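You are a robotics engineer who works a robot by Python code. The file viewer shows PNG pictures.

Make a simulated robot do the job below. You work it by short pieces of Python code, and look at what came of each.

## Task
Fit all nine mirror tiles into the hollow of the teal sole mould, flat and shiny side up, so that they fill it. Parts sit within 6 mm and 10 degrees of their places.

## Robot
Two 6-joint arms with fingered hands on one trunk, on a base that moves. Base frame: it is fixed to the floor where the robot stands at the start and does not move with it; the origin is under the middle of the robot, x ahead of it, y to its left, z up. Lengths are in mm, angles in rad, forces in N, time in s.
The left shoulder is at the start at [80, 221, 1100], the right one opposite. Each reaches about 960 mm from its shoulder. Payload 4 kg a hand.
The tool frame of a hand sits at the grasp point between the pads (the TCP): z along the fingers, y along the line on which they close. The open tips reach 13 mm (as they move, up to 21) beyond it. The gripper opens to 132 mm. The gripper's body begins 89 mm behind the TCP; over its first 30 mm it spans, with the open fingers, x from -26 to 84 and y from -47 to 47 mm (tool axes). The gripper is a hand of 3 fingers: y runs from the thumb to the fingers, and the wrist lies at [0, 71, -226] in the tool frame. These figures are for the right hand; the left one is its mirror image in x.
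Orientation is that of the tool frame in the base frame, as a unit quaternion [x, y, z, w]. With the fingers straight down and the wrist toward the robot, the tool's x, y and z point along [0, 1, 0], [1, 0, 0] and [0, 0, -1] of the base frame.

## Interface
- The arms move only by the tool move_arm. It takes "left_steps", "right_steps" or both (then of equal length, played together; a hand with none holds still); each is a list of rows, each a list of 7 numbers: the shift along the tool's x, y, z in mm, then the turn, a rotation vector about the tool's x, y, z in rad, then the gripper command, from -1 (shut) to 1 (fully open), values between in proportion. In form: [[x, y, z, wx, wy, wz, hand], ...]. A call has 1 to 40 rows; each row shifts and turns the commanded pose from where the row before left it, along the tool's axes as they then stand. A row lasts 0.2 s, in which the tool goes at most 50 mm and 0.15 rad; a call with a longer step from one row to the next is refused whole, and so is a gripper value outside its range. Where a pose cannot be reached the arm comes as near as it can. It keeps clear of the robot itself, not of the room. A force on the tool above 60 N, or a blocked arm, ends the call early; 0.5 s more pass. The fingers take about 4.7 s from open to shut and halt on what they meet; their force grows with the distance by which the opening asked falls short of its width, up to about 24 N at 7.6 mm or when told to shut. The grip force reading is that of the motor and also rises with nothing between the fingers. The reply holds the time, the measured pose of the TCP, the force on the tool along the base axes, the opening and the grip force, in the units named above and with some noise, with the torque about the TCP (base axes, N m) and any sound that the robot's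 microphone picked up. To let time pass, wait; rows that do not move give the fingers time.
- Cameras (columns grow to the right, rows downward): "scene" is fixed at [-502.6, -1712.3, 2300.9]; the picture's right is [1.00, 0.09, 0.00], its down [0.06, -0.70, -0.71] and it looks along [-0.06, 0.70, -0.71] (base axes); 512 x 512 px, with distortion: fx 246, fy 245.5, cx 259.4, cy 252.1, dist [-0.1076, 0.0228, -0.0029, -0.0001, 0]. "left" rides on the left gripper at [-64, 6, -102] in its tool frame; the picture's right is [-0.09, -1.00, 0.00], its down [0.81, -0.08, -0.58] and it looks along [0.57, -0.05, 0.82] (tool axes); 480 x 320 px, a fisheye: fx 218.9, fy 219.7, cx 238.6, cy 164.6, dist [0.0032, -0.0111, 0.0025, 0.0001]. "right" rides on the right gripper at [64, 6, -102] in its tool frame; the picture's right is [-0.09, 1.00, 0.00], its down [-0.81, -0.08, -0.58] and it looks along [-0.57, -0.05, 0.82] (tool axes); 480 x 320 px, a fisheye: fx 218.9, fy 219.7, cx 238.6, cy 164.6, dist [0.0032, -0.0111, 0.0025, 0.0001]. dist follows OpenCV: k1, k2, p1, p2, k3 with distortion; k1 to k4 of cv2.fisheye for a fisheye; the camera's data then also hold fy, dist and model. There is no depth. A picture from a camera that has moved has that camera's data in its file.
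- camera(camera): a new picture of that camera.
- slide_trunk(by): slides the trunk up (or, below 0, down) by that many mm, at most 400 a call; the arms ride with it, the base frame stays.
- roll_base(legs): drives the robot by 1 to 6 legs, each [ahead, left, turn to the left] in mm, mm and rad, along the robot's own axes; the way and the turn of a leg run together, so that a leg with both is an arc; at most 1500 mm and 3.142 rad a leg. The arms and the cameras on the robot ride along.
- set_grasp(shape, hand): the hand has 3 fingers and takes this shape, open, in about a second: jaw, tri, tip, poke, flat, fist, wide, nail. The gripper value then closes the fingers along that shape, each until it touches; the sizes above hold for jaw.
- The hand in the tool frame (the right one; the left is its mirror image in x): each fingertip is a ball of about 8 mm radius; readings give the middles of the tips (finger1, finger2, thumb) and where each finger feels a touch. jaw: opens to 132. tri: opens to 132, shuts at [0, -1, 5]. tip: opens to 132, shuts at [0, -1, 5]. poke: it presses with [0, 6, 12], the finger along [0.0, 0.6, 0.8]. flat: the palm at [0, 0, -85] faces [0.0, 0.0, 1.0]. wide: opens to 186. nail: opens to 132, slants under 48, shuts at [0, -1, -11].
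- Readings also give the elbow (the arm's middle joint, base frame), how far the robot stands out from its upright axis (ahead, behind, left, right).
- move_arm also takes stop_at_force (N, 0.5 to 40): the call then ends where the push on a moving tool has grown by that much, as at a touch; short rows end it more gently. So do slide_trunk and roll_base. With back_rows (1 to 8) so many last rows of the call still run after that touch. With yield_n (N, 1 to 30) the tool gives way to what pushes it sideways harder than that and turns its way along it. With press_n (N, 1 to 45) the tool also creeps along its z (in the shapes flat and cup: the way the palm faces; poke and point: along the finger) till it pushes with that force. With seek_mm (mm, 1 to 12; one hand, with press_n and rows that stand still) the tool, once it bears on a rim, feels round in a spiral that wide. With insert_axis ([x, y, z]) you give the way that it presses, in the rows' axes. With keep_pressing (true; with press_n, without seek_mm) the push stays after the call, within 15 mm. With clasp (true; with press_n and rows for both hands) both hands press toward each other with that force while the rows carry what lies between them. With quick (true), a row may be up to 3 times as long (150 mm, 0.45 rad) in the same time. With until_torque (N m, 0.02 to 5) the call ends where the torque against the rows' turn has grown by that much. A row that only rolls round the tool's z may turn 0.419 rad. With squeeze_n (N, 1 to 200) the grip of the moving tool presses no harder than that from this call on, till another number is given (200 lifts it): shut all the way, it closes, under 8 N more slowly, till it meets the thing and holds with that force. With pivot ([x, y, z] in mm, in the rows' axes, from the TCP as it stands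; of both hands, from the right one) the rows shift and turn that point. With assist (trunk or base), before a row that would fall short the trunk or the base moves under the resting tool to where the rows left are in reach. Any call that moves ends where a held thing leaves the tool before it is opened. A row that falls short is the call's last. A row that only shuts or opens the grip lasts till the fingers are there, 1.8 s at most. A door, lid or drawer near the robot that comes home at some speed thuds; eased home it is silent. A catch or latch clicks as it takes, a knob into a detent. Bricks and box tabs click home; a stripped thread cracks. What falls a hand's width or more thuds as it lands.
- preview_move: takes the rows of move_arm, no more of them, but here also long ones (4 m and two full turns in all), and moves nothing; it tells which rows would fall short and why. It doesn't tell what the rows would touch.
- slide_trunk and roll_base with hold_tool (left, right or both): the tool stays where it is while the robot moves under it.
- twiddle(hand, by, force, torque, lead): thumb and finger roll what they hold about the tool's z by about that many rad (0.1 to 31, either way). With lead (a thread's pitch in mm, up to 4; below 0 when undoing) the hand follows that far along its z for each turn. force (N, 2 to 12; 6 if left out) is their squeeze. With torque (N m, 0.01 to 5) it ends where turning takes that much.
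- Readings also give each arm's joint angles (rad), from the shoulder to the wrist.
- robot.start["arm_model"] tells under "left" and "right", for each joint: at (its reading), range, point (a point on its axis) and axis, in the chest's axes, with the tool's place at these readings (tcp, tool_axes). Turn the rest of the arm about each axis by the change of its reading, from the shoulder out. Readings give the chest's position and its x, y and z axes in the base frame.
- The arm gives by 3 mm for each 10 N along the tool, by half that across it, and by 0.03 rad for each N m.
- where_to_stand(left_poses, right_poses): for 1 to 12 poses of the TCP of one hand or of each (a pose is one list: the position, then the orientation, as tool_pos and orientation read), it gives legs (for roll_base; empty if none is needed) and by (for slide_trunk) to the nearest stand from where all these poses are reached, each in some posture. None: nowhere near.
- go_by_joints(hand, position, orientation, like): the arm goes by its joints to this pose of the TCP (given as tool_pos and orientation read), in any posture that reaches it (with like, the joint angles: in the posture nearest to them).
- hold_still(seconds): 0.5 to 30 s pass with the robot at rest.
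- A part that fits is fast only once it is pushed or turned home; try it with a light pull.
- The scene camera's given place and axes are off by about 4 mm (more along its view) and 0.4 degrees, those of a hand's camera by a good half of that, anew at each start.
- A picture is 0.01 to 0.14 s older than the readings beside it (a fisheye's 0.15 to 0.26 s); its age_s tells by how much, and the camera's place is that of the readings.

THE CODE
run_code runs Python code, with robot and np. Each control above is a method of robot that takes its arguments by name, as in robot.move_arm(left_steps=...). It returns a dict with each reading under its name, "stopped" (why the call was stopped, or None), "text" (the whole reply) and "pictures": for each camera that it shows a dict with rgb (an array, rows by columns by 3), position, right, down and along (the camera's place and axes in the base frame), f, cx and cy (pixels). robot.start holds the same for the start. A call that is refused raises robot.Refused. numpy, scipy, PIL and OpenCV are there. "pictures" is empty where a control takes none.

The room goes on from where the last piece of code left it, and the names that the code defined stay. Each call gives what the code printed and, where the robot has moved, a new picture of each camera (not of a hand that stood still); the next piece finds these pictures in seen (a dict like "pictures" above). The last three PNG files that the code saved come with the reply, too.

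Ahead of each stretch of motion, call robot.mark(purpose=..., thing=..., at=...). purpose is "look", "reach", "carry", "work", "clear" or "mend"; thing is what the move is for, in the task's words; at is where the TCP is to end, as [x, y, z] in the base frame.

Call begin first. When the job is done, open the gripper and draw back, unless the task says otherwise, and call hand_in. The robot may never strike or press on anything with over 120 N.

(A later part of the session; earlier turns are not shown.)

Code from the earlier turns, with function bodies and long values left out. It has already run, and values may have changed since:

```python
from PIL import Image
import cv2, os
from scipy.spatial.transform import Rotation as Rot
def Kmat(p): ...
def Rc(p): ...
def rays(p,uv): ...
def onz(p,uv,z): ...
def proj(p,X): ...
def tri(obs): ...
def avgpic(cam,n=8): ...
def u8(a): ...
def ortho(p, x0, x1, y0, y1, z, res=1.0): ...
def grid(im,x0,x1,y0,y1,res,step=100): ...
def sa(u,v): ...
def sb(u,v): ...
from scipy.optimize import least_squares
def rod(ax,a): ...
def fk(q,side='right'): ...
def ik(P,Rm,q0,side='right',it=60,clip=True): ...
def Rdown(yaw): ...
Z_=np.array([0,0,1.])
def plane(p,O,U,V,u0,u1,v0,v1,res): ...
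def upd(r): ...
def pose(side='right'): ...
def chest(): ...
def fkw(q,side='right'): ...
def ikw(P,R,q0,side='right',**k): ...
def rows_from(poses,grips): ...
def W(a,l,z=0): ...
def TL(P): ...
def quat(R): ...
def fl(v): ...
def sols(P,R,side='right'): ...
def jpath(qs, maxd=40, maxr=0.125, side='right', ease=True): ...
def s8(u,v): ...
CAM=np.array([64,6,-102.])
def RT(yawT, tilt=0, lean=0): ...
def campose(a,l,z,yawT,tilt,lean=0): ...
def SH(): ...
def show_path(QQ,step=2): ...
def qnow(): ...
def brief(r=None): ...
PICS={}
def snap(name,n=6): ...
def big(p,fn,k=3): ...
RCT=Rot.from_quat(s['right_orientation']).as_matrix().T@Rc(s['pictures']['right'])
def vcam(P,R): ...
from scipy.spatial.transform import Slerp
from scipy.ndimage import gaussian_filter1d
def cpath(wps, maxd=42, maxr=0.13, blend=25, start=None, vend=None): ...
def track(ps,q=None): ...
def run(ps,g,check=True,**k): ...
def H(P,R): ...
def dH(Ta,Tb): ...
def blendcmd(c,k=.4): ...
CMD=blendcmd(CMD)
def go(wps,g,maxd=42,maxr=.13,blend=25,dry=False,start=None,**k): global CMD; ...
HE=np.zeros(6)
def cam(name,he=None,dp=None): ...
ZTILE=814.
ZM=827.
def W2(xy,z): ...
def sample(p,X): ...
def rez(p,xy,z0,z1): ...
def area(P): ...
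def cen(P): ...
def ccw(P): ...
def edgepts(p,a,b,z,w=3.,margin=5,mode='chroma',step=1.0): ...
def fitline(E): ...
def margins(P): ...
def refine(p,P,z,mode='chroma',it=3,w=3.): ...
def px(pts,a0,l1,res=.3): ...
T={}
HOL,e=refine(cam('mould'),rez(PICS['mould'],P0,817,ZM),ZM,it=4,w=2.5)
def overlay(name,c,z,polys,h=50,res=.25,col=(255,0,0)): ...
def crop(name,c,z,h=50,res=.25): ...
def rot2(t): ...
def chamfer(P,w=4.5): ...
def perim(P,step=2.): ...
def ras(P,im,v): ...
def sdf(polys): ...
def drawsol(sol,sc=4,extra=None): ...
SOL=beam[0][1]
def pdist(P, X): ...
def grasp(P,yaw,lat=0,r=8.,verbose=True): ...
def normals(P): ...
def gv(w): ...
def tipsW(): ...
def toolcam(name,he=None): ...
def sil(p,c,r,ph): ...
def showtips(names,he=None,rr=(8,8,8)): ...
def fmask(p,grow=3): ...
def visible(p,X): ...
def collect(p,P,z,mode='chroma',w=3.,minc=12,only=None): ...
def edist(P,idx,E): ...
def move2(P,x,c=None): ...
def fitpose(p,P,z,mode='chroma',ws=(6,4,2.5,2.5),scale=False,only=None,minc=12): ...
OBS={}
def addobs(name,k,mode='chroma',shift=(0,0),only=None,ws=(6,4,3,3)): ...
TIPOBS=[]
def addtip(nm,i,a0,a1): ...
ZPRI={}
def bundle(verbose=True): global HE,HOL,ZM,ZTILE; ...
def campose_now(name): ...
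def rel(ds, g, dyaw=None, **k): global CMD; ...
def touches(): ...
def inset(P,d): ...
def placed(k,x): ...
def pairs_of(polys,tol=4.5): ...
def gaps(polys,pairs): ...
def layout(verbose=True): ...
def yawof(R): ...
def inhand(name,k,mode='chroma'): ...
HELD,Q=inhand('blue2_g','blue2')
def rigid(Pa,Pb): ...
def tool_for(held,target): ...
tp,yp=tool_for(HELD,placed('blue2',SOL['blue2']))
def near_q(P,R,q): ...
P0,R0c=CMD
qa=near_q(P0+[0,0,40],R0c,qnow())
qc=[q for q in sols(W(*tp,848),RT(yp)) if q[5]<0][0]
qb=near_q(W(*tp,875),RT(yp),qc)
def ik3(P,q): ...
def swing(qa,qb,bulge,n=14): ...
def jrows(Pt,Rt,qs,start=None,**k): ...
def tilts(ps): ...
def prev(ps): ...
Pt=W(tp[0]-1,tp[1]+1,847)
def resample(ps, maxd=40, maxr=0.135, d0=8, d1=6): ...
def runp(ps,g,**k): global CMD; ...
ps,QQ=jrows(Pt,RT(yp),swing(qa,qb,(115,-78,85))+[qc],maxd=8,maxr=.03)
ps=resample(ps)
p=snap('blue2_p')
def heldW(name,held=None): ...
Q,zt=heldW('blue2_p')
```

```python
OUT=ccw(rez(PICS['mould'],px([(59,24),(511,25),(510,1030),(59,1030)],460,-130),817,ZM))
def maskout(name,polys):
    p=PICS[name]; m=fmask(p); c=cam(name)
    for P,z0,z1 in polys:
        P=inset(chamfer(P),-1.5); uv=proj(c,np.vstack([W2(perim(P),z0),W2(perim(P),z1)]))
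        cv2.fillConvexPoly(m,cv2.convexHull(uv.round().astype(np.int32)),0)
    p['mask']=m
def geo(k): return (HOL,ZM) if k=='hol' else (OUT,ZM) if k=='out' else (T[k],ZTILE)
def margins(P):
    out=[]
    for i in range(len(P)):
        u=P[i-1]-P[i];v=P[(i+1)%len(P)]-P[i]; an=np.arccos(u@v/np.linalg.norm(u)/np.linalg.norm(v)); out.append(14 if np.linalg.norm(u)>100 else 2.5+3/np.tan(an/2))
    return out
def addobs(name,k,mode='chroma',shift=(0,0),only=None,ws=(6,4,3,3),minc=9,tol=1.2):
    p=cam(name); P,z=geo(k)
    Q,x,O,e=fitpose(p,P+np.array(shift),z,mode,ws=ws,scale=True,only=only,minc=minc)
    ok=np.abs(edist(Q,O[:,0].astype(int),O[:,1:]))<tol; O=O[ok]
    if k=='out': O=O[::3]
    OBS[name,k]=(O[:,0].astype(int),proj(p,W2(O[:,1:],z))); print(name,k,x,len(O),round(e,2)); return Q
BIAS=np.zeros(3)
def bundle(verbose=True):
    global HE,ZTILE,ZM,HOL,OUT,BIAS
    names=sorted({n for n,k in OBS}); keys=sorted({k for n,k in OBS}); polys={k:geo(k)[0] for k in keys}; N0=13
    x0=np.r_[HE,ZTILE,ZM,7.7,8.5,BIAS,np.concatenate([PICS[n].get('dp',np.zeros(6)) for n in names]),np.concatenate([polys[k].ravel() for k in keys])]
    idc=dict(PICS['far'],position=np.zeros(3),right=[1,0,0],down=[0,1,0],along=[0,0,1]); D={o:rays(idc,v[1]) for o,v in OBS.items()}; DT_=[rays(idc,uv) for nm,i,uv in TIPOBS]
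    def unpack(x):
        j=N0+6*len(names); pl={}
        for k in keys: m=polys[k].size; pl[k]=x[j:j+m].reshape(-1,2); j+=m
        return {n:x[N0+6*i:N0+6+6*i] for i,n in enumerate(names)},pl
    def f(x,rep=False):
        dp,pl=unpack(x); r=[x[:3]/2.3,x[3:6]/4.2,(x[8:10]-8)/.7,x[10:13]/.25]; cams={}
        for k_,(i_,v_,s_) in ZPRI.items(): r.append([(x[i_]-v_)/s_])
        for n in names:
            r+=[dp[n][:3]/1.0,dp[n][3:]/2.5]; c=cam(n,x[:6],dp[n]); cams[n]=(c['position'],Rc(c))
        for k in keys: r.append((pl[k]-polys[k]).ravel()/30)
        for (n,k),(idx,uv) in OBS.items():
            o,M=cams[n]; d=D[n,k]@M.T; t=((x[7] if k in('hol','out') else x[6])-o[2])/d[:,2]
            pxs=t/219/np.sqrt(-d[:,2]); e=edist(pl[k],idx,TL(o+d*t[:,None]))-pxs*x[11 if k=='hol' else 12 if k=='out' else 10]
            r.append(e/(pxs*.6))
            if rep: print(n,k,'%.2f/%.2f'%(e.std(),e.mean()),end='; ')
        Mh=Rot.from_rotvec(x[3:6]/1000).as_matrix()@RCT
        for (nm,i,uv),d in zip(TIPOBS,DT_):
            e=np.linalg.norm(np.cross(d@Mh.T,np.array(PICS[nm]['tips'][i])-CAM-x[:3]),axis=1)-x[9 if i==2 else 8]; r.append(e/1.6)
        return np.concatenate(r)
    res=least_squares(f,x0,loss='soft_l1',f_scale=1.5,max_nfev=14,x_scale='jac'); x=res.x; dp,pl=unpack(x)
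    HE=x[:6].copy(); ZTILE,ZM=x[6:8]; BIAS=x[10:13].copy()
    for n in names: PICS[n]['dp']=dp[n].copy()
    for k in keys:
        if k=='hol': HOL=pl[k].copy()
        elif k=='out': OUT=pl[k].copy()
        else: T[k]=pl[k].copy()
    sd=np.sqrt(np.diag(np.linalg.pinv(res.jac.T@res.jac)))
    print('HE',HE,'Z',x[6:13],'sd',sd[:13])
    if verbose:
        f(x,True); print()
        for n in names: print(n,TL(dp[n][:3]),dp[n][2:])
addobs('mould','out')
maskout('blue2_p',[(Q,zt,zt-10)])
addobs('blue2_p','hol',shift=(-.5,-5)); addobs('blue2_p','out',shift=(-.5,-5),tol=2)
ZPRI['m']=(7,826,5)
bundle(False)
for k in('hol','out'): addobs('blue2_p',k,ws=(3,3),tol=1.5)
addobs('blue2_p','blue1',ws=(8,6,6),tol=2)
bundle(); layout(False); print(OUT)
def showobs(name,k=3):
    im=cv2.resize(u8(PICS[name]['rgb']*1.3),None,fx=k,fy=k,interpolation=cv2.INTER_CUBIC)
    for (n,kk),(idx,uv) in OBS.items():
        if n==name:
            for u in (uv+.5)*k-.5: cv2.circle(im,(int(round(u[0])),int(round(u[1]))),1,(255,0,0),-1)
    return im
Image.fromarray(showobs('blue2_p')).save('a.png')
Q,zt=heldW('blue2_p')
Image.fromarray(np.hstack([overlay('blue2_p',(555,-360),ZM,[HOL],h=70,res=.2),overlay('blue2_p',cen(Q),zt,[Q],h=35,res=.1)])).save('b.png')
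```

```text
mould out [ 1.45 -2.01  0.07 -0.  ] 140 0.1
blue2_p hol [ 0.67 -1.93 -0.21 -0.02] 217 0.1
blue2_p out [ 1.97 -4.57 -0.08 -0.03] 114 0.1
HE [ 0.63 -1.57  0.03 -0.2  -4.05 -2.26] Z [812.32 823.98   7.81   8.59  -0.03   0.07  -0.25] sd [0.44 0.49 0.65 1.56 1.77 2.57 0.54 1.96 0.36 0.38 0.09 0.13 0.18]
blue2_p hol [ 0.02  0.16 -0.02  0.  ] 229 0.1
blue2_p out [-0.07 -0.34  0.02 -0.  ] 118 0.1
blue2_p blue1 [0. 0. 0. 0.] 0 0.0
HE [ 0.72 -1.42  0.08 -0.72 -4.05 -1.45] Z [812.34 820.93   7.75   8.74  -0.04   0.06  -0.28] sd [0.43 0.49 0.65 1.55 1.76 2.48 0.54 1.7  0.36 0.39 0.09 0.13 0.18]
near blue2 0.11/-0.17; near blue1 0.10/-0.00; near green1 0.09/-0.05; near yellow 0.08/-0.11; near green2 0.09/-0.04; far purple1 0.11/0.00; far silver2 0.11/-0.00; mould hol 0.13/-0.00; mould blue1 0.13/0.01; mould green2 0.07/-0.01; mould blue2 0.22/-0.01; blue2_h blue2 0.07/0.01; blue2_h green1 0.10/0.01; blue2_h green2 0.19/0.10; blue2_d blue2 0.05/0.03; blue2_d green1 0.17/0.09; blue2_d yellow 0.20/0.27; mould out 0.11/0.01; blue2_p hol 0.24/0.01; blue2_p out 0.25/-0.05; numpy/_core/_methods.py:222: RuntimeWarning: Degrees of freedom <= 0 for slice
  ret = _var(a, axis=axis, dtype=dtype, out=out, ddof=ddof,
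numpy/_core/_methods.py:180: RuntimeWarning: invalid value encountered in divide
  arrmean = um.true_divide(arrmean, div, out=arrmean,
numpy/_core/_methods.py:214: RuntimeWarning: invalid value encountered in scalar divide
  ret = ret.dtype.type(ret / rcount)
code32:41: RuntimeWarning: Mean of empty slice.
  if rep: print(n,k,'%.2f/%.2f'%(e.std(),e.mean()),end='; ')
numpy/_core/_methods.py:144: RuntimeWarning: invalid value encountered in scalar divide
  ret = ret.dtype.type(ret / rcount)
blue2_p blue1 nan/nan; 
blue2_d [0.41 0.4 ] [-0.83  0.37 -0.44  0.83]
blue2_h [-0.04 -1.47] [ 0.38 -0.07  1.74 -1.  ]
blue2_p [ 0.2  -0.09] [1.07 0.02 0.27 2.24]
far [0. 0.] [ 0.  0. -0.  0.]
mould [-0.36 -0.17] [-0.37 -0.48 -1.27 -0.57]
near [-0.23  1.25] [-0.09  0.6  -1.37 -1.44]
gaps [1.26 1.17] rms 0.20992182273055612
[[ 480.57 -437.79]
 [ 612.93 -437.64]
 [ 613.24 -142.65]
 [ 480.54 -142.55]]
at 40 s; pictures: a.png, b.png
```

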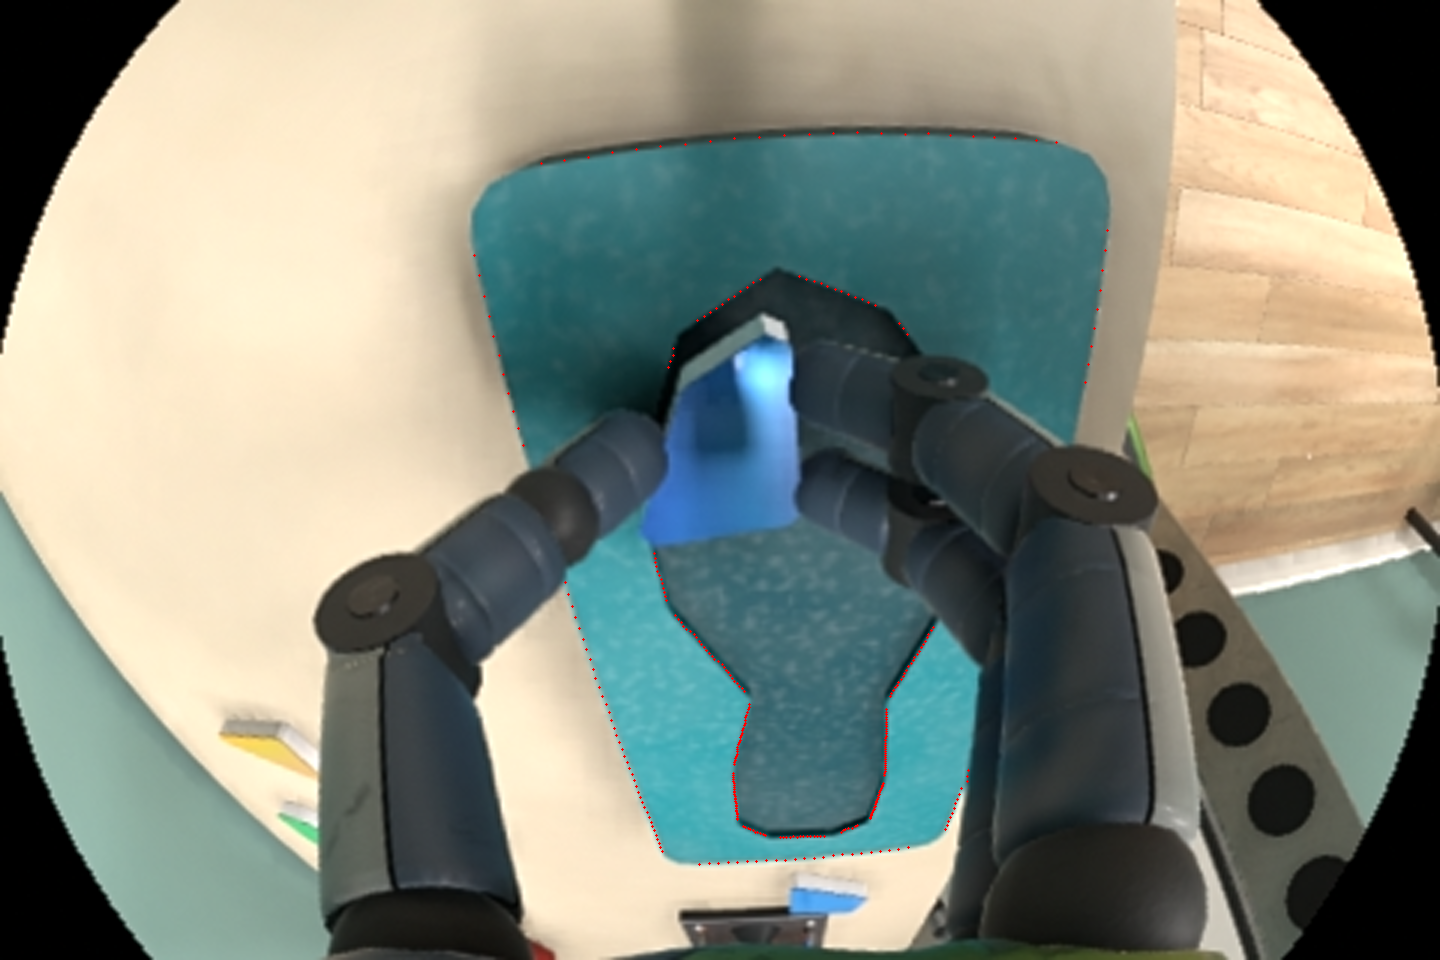

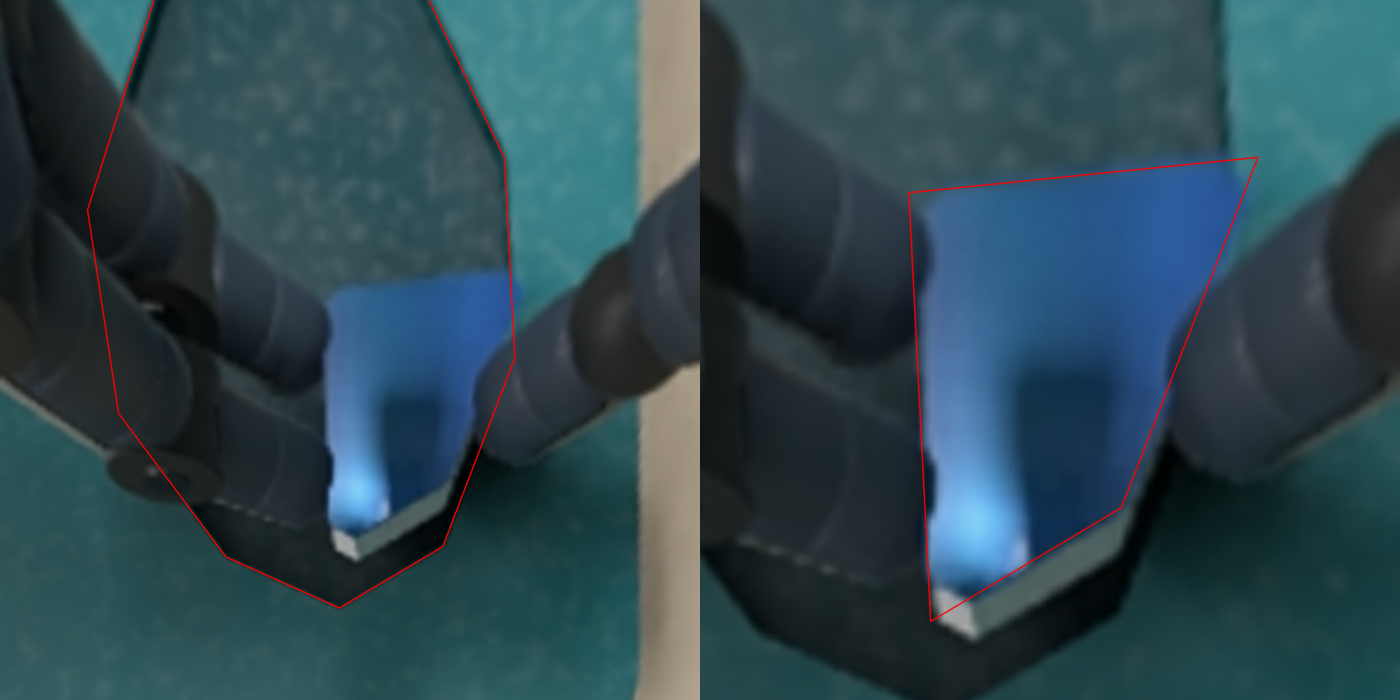

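```python
del OBS['blue2_p','blue1']
import types, inspect
_ls=least_squares
def gn(f,x0,f_scale=1.5,iters=6):
    x=np.array(x0,float)
    for it in range(iters):
        r=f(x); J=np.array([(f(x+1e-3*e)-r)/1e-3 for e in np.eye(len(x))]).T
        dx=np.zeros(len(x)); w=np.ones(len(r))
        for j in range(12):
            Jw=J*w[:,None]; dx=-np.linalg.solve(Jw.T@J+1e-9*np.eye(len(x)),Jw.T@r); w=1/np.sqrt(1+((r+J@dx)/f_scale)**2)
        x=x+dx
        if np.abs(dx).max()<.02: break
    return types.SimpleNamespace(x=x,jac=J*np.sqrt(w)[:,None],fun=f(x))
def least_squares(f,x0,**k):
    return gn(f,x0,k.get('f_scale',1.5)) if 'max_nfev' in k else _ls(f,x0,**k)
bundle(); layout(False)
def fitheld(name,k,mode='chroma',minc=8):
    global HELD
    Q,zt=heldW(name); c=cam(name); c['mask']=fmask(c,-1)
    P0=T[k]; th,t=rigid(P0,Q); Q=P0@rot2(th).T+t
    Q2,x,O,e=fitpose(c,Q,zt,mode,ws=(3,2,2,2),minc=minc); print('held shift',x,np.bincount(O[:,0].astype(int)),e)
    P,R=campose_now(name); HELD=(W2(Q2,zt)-P)@R
    return Q2,zt
PICS['blue2_g']['dp']=PICS['blue2_d']['dp'].copy(); HELD,_=inhand('blue2_g','blue2')
Q,zt=fitheld('blue2_p','blue2')
def delta(name,Q,tgt):
    th,t=rigid(Q,tgt); c=TL(campose_now(name)[0]); d=rot2(th)@c+t-c; print('shift',d,'turn',round(np.degrees(th),2)); return d,np.degrees(th)
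d,th=delta('blue2_p',Q,placed('blue2',SOL['blue2'])); print(zt-10,ZM)
Image.fromarray(np.hstack([overlay('blue2_p',(555,-360),ZM,[HOL],h=70,res=.2),overlay('blue2_p',cen(Q),zt,[Q],h=35,res=.1)])).save('b.png')
Image.fromarray(np.hstack([overlay('blue2_p',(548,-190),ZM-dz,[HOL],h=35,res=.15) for dz in (0,3,4)])).save('c.png')
```

```text
HE [ 0.72 -1.41  0.08 -0.73 -4.05 -1.4 ] Z [812.34 820.86   7.74   8.74  -0.04   0.06  -0.28] sd [0.42 0.47 0.63 1.51 1.7  2.38 0.53 1.59 0.35 0.37 0.08 0.13 0.17]
near blue2 0.11/-0.17; near blue1 0.10/-0.00; near green1 0.09/-0.05; near yellow 0.08/-0.11; near green2 0.09/-0.04; far purple1 0.11/0.00; far silver2 0.11/-0.00; mould hol 0.13/-0.00; mould blue1 0.13/0.01; mould green2 0.07/-0.01; mould blue2 0.22/-0.01; blue2_h blue2 0.07/0.01; blue2_h green1 0.10/0.01; blue2_h green2 0.19/0.10; blue2_d blue2 0.05/0.03; blue2_d green1 0.17/0.09; blue2_d yellow 0.20/0.27; mould out 0.11/0.01; blue2_p hol 0.24/0.01; blue2_p out 0.25/-0.05; 
blue2_d [0.41 0.41] [-0.82  0.36 -0.44  0.83]
blue2_h [-0.04 -1.46] [ 0.39 -0.07  1.75 -1.01]
blue2_p [ 0.19 -0.11] [1.04 0.02 0.26 2.23]
far [0. 0.] [0. 0. 0. 0.]
mould [-0.36 -0.14] [-0.37 -0.47 -1.27 -0.57]
near [-0.23  1.27] [-0.1   0.61 -1.37 -1.44]
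gaps [1.27 1.18] rms 0.2103057483366469
in hand: moved [0.99 2.03 2.89] 36 0.01
held shift [0.6  0.2  0.37] [18 15 21  9] 0.10480755391097546
shift [ 0.03 -1.53] turn -0.02
832.6105458342222 820.855805379023
at 40 s; pictures: b.png, c.png
```

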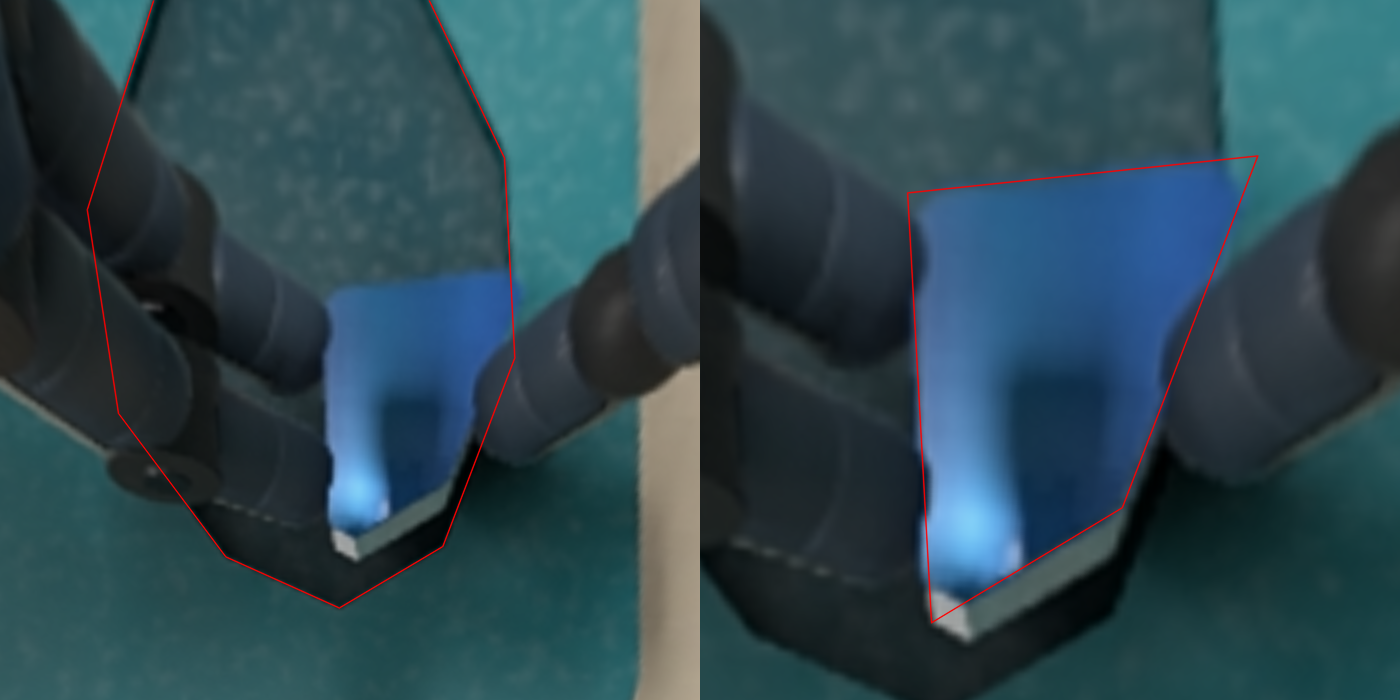

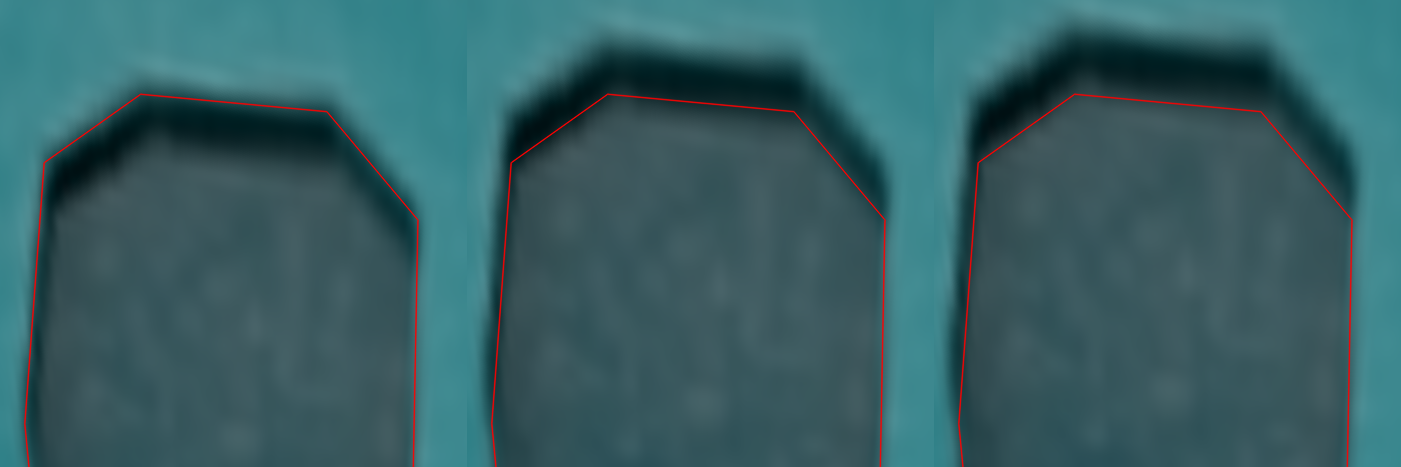

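```python
r=rel([(d[0]*.6,d[1]*.6,-3),(d[0]*.4,d[1]*.4,-3),(0,0,-1.5)]+[(0,0,-.8)]*12,-1,stop_at_force=2.0); touches()
p=snap('blue2_q'); p['dp']=PICS['blue2_p']['dp'].copy(); big(p,'a.png')
Q,zt=heldW('blue2_q'); maskout('blue2_q',[(Q,zt,zt-10)])
for k in('hol','out'): addobs('blue2_q',k,ws=(5,3,3),tol=1.5)
print(tipsW())
```

```text
t 41.5 stop stopped in row 4 (right hand): the force on the tool changed by as much as was asked; the commanded pose now lies on the row's line, as far along as the tool got tcp [ 564.21 -382.68] 837.5 yaw 180.0 z [0.2 0.1] F [0.3, -0.3, 0.1] open 24.0 grip 6.4 q [ 1.83  0.1   0.    1.67  0.67 -1.54  1.94]
{'right_touch': [[11.2, 13.8, 4.9], [-12.5, 13.4, 4.9], [-2.9, -13.1, 4.0]]} [[11.9, 20.7, 5.2], [-12.0, 21.0, 5.6], [0.3, -18.3, 3.7]] [0.01, 0.0, 0.01]
blue2_q hol [-1.24  4.81 -0.05  0.02] 244 0.1
blue2_q out [-1.35  4.53 -0.02  0.02] 118 0.12
[[ 543.53 -394.57  832.19]
 [ 543.23 -370.67  831.85]
 [ 582.53 -382.97  833.87]]
at 41 s; pictures: scene, right, a.png
```

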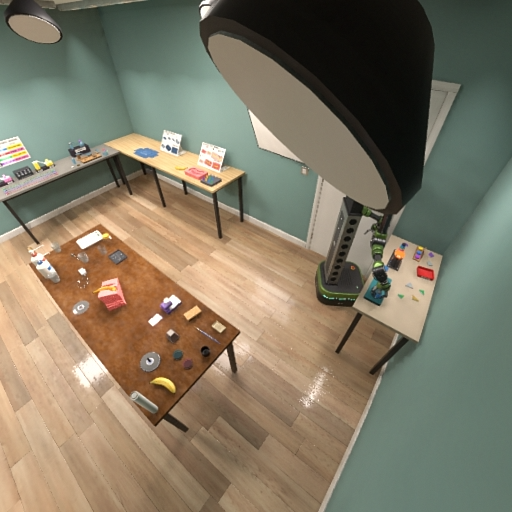

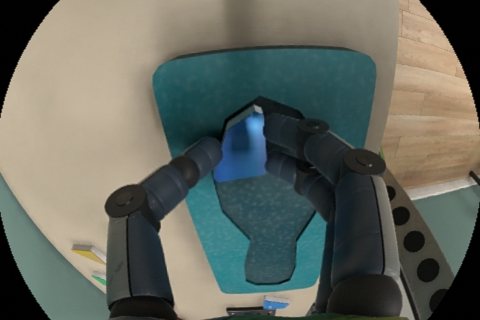

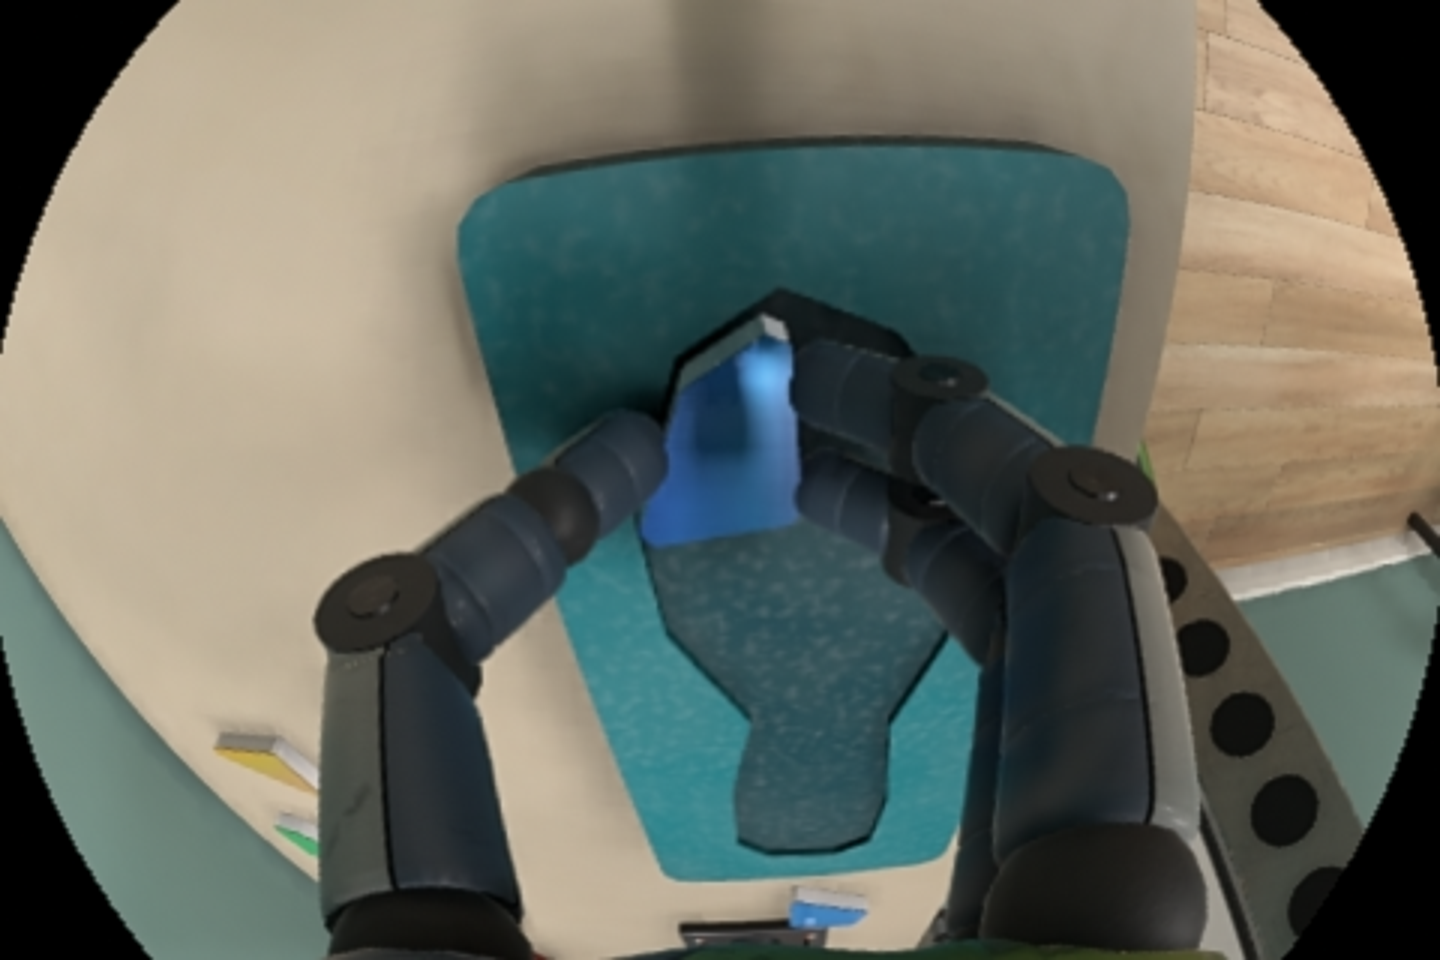

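```python
bundle()
for n_ in ('blue2_h','blue2_d','blue2_p','blue2_q'):
    P,R=campose_now(n_); print(n_,TL(P),P[2],yawof(R),TL(R[:,2])*1000,' read',TL(PICS[n_]['tool'][0]),PICS[n_]['tool'][0][2],' cam',(lambda v:np.r_[TL(v),v[2]])(PICS[n_]['position']-R@CAM))
layout(False)
PICS['blue2_g']['dp']=PICS['blue2_d']['dp'].copy(); HELD,_=inhand('blue2_g','blue2')
Q,zt=fitheld('blue2_q','blue2'); d,th=delta('blue2_q',Q,placed('blue2',SOL['blue2'])); print(zt-10,ZM)
def bright(im,g=1.6): return u8(255*(im/255.)**(1/g))
Image.fromarray(np.hstack([bright(overlay('blue2_q',cen(Q),ZM,[HOL,chamfer(Q)],h=35,res=.1)),overlay('blue2_q',cen(Q),zt,[Q],h=35,res=.1)])).save('b.png')
```

```text
HE [ 0.71 -1.47  0.05 -0.85 -3.66 -1.28] Z [812.32 822.18   7.77   8.74  -0.05   0.07  -0.3 ] sd [0.41 0.47 0.62 1.43 1.44 2.3  0.53 1.35 0.35 0.37 0.08 0.11 0.15]
near blue2 0.11/-0.18; near blue1 0.10/-0.00; near green1 0.09/-0.05; near yellow 0.08/-0.10; near green2 0.09/-0.04; far purple1 0.11/0.00; far silver2 0.11/-0.00; mould hol 0.14/-0.01; mould blue1 0.13/0.01; mould green2 0.07/-0.02; mould blue2 0.22/-0.00; blue2_h blue2 0.07/0.01; blue2_h green1 0.10/0.01; blue2_h green2 0.20/0.09; blue2_d blue2 0.05/0.03; blue2_d green1 0.17/0.09; blue2_d yellow 0.20/0.27; mould out 0.12/0.02; blue2_p hol 0.21/0.00; blue2_p out 0.25/-0.03; blue2_q hol 0.24/0.02; blue2_q out 0.16/-0.03; 
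blue2_d [0.41 0.38] [-0.77  0.29 -0.4   0.64]
blue2_h [-0.02 -1.49] [ 0.46 -0.09  1.71 -1.27]
blue2_p [-0.25  0.76] [1.56 0.41 0.17 1.44]
blue2_q [ 0.76 -0.94] [-0.49 -0.51  0.36  2.09]
far [-0.  0.] [-0.  0.  0.  0.]
mould [-0.62 -0.19] [-0.23 -0.85 -1.28 -1.24]
near [-0.23  1.27] [-0.07  0.48 -1.27 -1.78]
blue2_h [736.45  -9.92] 858.9627772774668 81.42483233207942 [-1.4  -0.98]  read [736.47  -8.43] 858.5  cam [737.98  -9.22 858.33]
blue2_d [741.27  -8.83] 814.8331637016034 81.53395683576571 [0.18 0.46]  read [740.86  -9.22] 815.6  cam [743.29  -8.46 814.  ]
blue2_p [ 565.12 -382.26] 845.4643830071747 -179.92011046300033 [3.32 2.79]  read [ 565.37 -383.02] 843.9  cam [ 565.43 -381.87  842.7 ]
blue2_q [ 564.97 -383.62] 837.0080554428765 -179.88268809758983 [3.65 1.92]  read [ 564.21 -382.68] 837.5  cam [ 566.32 -383.4   837.35]
gaps [1.11 0.95] rms 0.23558171376376832
in hand: moved [0.99 2.04 2.92] 36 0.01
held shift [0.55 0.22 0.45] [18 15 21  9] 0.10425623370416637
shift [ 0.24 -0.68] turn -0.1
824.5918322532101 822.1815846586136
at 41 s; pictures: b.png
```

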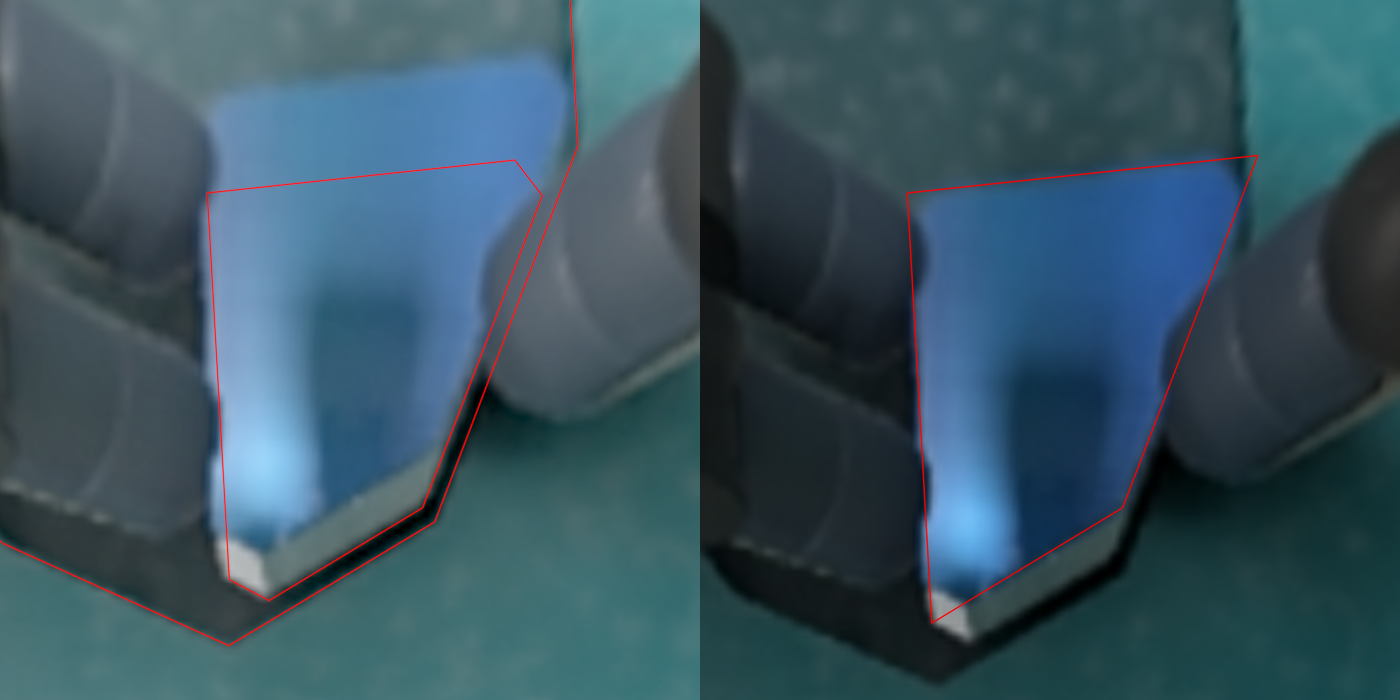

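```python
def locate(name,keys=('hol','out'),shift=(0,0),masks=None,ws=(5,3)):
    # pose of the hand from known, fixed outlines in one picture
    p=PICS[name]; idc=dict(PICS['far'],position=np.zeros(3),right=[1,0,0],down=[0,1,0],along=[0,0,1])
    for it in range(3):
        if masks: maskout(name,masks())
        import io,contextlib
        with contextlib.redirect_stdout(io.StringIO()):
            for k in keys: addobs(name,k,ws=ws if it==0 else (2.5,2.5),tol=1.5,shift=shift if it==0 else (0,0))
        ks=[k for k in keys if len(OBS[name,k][0])>0]
        for k in keys:
            if k not in ks: del OBS[name,k]
        D={k:rays(idc,OBS[name,k][1]) for k in ks}
        def f(dp):
            c=cam(name,None,dp); o,M=c['position'],Rc(c); r=[dp[:3]/1.2,dp[3:]/2.5]
            for k in ks:
                P,z=geo(k); d=D[k]@M.T; t=(z-o[2])/d[:,2]; pxs=t/219/np.sqrt(-d[:,2])
                r.append((edist(P,OBS[name,k][0],TL(o+d*t[:,None]))-pxs*BIAS[1 if k=='hol' else 2 if k=='out' else 0])/(pxs*.6))
            return np.concatenate(r)
        res=gn(f,p.get('dp',np.zeros(6)),1.0); p['dp']=res.x
    P,R=campose_now(name); print('located',TL(P),round(P[2],2),round(yawof(R),2),'dp',res.x,'med',np.median(np.abs(res.fun)).round(2),{k:len(D[k]) for k in ks})
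    return P,R
def guess(name,c=None):
    c=c or CMD; P,R=PICS[name]['tool']; PICS[name]['dp']=np.r_[c[0]-P,Rot.from_matrix(c[1]@R.T).as_rotvec()*1000]
INM={}
def mk(name,held=True):
    def m():
        out=[(P,ZM+7,ZM-1) for P in INM.values()]
        if held: Q,zt=heldW(name); out.append((Q,zt,zt-10))
        return out
    return m
CMD=campose_now('blue2_q')
r=rel([(.2,-.5,-.5),(.1,-.4,-.6)]+[(0,0,-.6)]*9,-1,stop_at_force=3.0); touches()
p=snap('blue2_r'); CMD=locate('blue2_r',masks=mk('blue2_r'))
Q,zt=fitheld('blue2_r','blue2'); d,th=delta('blue2_r',Q,placed('blue2',SOL['blue2'])); print(zt-10,ZM)
Image.fromarray(np.hstack([bright(overlay('blue2_r',cen(Q),ZM,[HOL,chamfer(Q)],h=35,res=.1)),overlay('blue2_r',cen(Q),zt,[Q],h=35,res=.1)])).save('b.png')
```

```text
t 43.1 stop stopped in row 6 (right hand): the force on the tool changed by as much as was asked; the commanded pose now lies on the row's line, as far along as the tool got tcp [ 564.22 -383.27] 837.4 yaw 180.0 z [0.2 0.1] F [0.3, -0.2, -0.3] open 24.1 grip 6.4 q [ 1.83  0.11  0.    1.67  0.67 -1.54  1.94]
{'right_touch': [[11.7, 12.8, 5.5], [-12.6, 14.4, 4.4], [-2.0, -12.7, 3.6]]} [[11.9, 20.7, 5.2], [-12.0, 21.0, 5.6], [0.3, -18.3, 3.7]] [0.0, 0.01, -0.01]
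located [ 564.99 -384.29] 836.96 -179.91 dp [ 0.11 -1.28 -0.44 -1.77  0.28  1.54] med 0.13 {'hol': 235, 'out': 116}
held shift [-0.02  0.01 -0.04] [18 15 21  9] 0.10298233956534392
shift [ 0.24 -0.02] turn -0.04
824.5449397407695 822.1815846586136
at 43 s; pictures: scene, b.png
```

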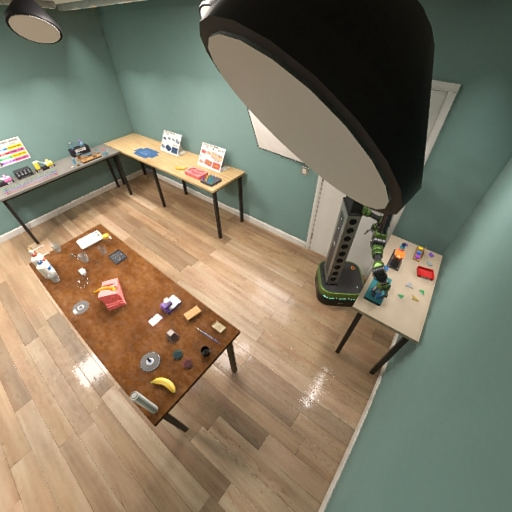

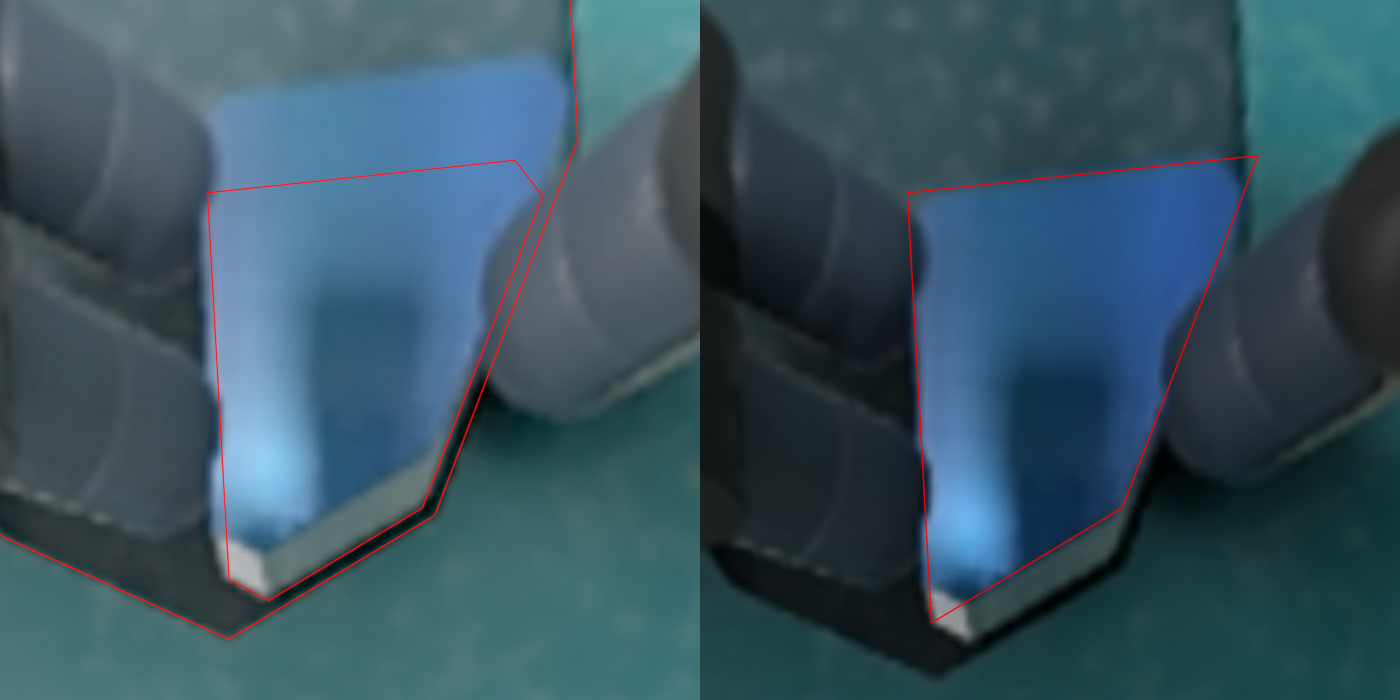

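```python
robot.mark(purpose='clear',thing='small blue mirror tile',at=fl(CMD[0]))
r=rel([(0,0,0)],gv(33)); touches()
p=snap('blue2_s'); guess('blue2_s'); big(p,'a.png')
INM['blue2']=placed('blue2',SOL['blue2'])
locate('blue2_s',masks=mk('blue2_s',False))
c=cam('blue2_s'); c['mask']=fmask(c,-1)
Q,x,O,e=fitpose(c,INM['blue2'],ZM+7,ws=(4,3,2,2),scale=True,minc=8); print(x,np.bincount(O[:,0].astype(int)),e)
Image.fromarray(np.hstack([bright(overlay('blue2_s',cen(Q),ZM,[HOL,chamfer(Q)],h=35,res=.1)),overlay('blue2_s',cen(Q),ZM+7,[Q],h=35,res=.1)])).save('b.png')
```

```text
t 44.1 stop None tcp [ 564.31 -383.21] 837.5 yaw 180.0 z [0.2 0.1] F [0.0, -0.4, 0.5] open 31.5 grip 0.1 q [ 1.83  0.11  0.    1.67  0.67 -1.54  1.94]
{'right_touch': [[11.7, 12.8, 5.5], [-12.6, 14.4, 4.4], [-2.0, -12.7, 3.6]]} [[12.6, 23.8, 4.5], [-12.4, 23.2, 5.1], [-0.5, -23.5, 4.1]] [-0.01, 0.0, -0.01]
located [ 565.14 -384.16] 837.1 -179.88 dp [ 0.2  -1.24 -0.4  -1.1   0.87  2.09] med 0.12 {'hol': 228, 'out': 118}
[-0.03  1.93 -0.79  0.02] [19 16 21  7] 0.0971983498877409
at 44 s; pictures: scene, right, a.png, b.png
```

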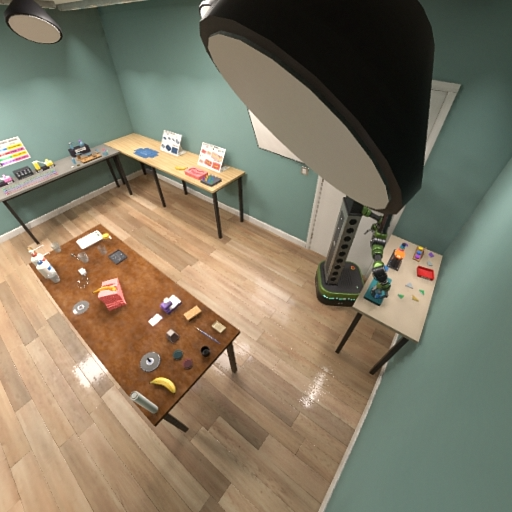

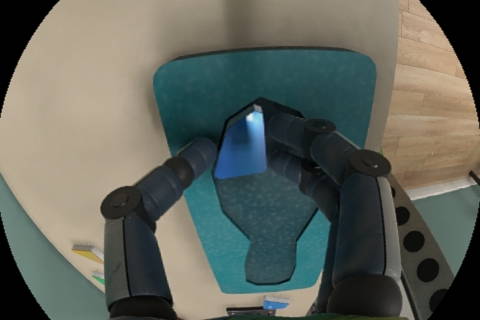

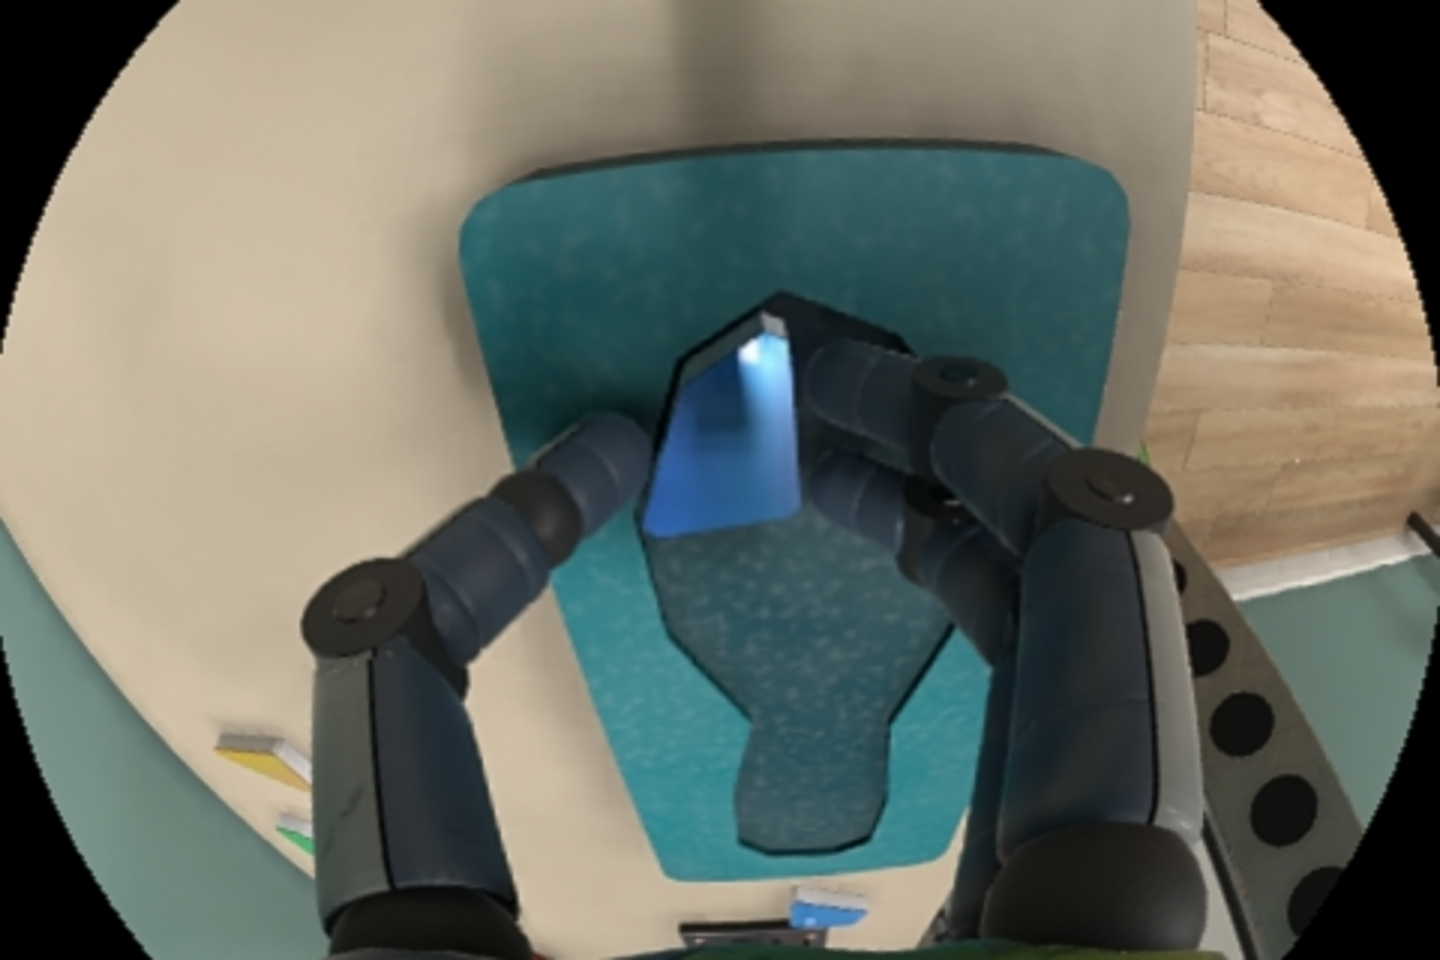

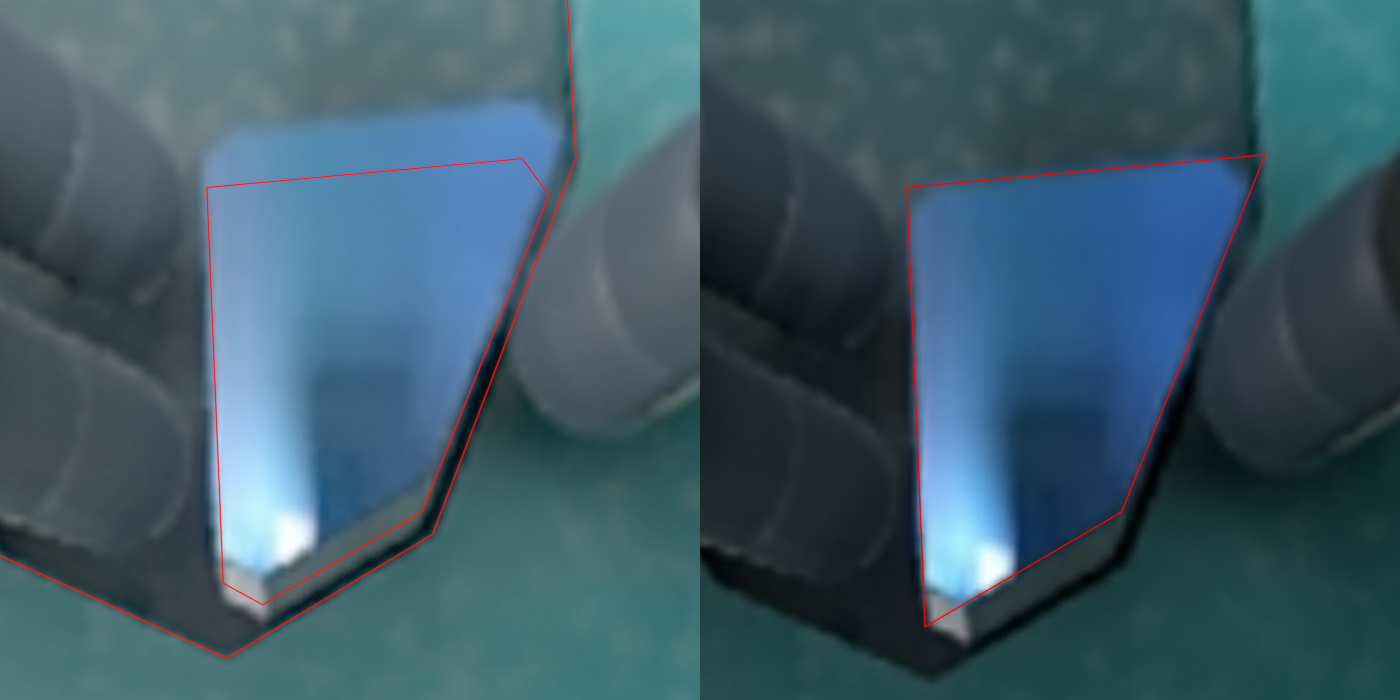

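```python
def profile(name,P,i,ztop,z0=-16,z1=4,f=(.25,.75)):
    c=cam(name); ts=np.linspace(*f,20); XY=P[i]+ts[:,None]*(P[(i+1)%len(P)]-P[i]); zs=np.arange(z1,z0,-.1)
    return zs,np.array([sample(c,W2(XY,ztop+z)).mean(0) for z in zs])
def sideimg(name,P,i,ztop):
    c=cam(name); a,b=P[i],P[(i+1)%len(P)]; d=(b-a)/np.linalg.norm(b-a); O=W2((a+b)/2,ztop)[0]
    im=u8(plane(c,O,W(*d),Z_,-35,35,-18,6,.1))[:240,:700].copy()
    for z in (0,-10,-12): cv2.line(im,(0,int((6-z)*10)),(700,int((6-z)*10)),(255,0,0),1)
    return im
ims=[]
for nm,k in [('blue2_d','green2'),('blue2_h','green2'),('mould','blue1'),('blue2_d','green1'),('blue2_h','green1'),('mould','green2'),('blue2_d','silver1'),('blue2_p','yellow')]:
    v=TL(cam(nm)['position'])-cen(T[k]); nr=np.radians(normals(T[k])); ln=np.linalg.norm(np.roll(T[k],-1,0)-T[k],axis=1); i=int(np.argmax((np.cos(nr)*v[0]+np.sin(nr)*v[1])*(ln>20)))
    ims.append(sideimg(nm,T[k],i,ZTILE)); zs,C=profile(nm,T[k],i,ZTILE); g=np.linalg.norm(gaussian_filter1d(C,3,axis=0,order=1),axis=1)
    print(nm,k,'top',zs[zs>-4][g[zs>-4].argmax()].round(1),'bottom',zs[zs<-6][g[zs<-6].argmax()].round(1))
Image.fromarray(np.vstack([np.hstack(ims[i:i+2]) for i in (0,2,4,6)])).save('a.png')
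for nm,i in [('blue2_s',13),('blue2_p',13),('blue2_p',14),('mould',13),('mould',5)]:
    zs,C=profile(nm,HOL,i,ZM,-7,3); g=gaussian_filter1d(C.mean(1),2,order=1); print(nm,i,zs[g.argmin()].round(1),zs[g.argmax()].round(1))
```

```text
blue2_d green2 top -1.0 bottom -11.5
blue2_h green2 top -0.9 bottom -11.3
mould blue1 top -0.9 bottom -10.3
blue2_d green1 top -0.9 bottom -11.7
blue2_h green1 top -1.1 bottom -10.6
mould green2 top -1.2 bottom -10.8
blue2_d silver1 top -0.9 bottom -10.1
blue2_p yellow top -2.0 bottom -11.1
blue2_s 13 0.1 -3.3
blue2_p 13 0.2 -3.7
blue2_p 14 -0.0 -3.5
mould 13 0.9 -2.8
mould 5 0.6 -3.2
at 44 s; pictures: a.png
```

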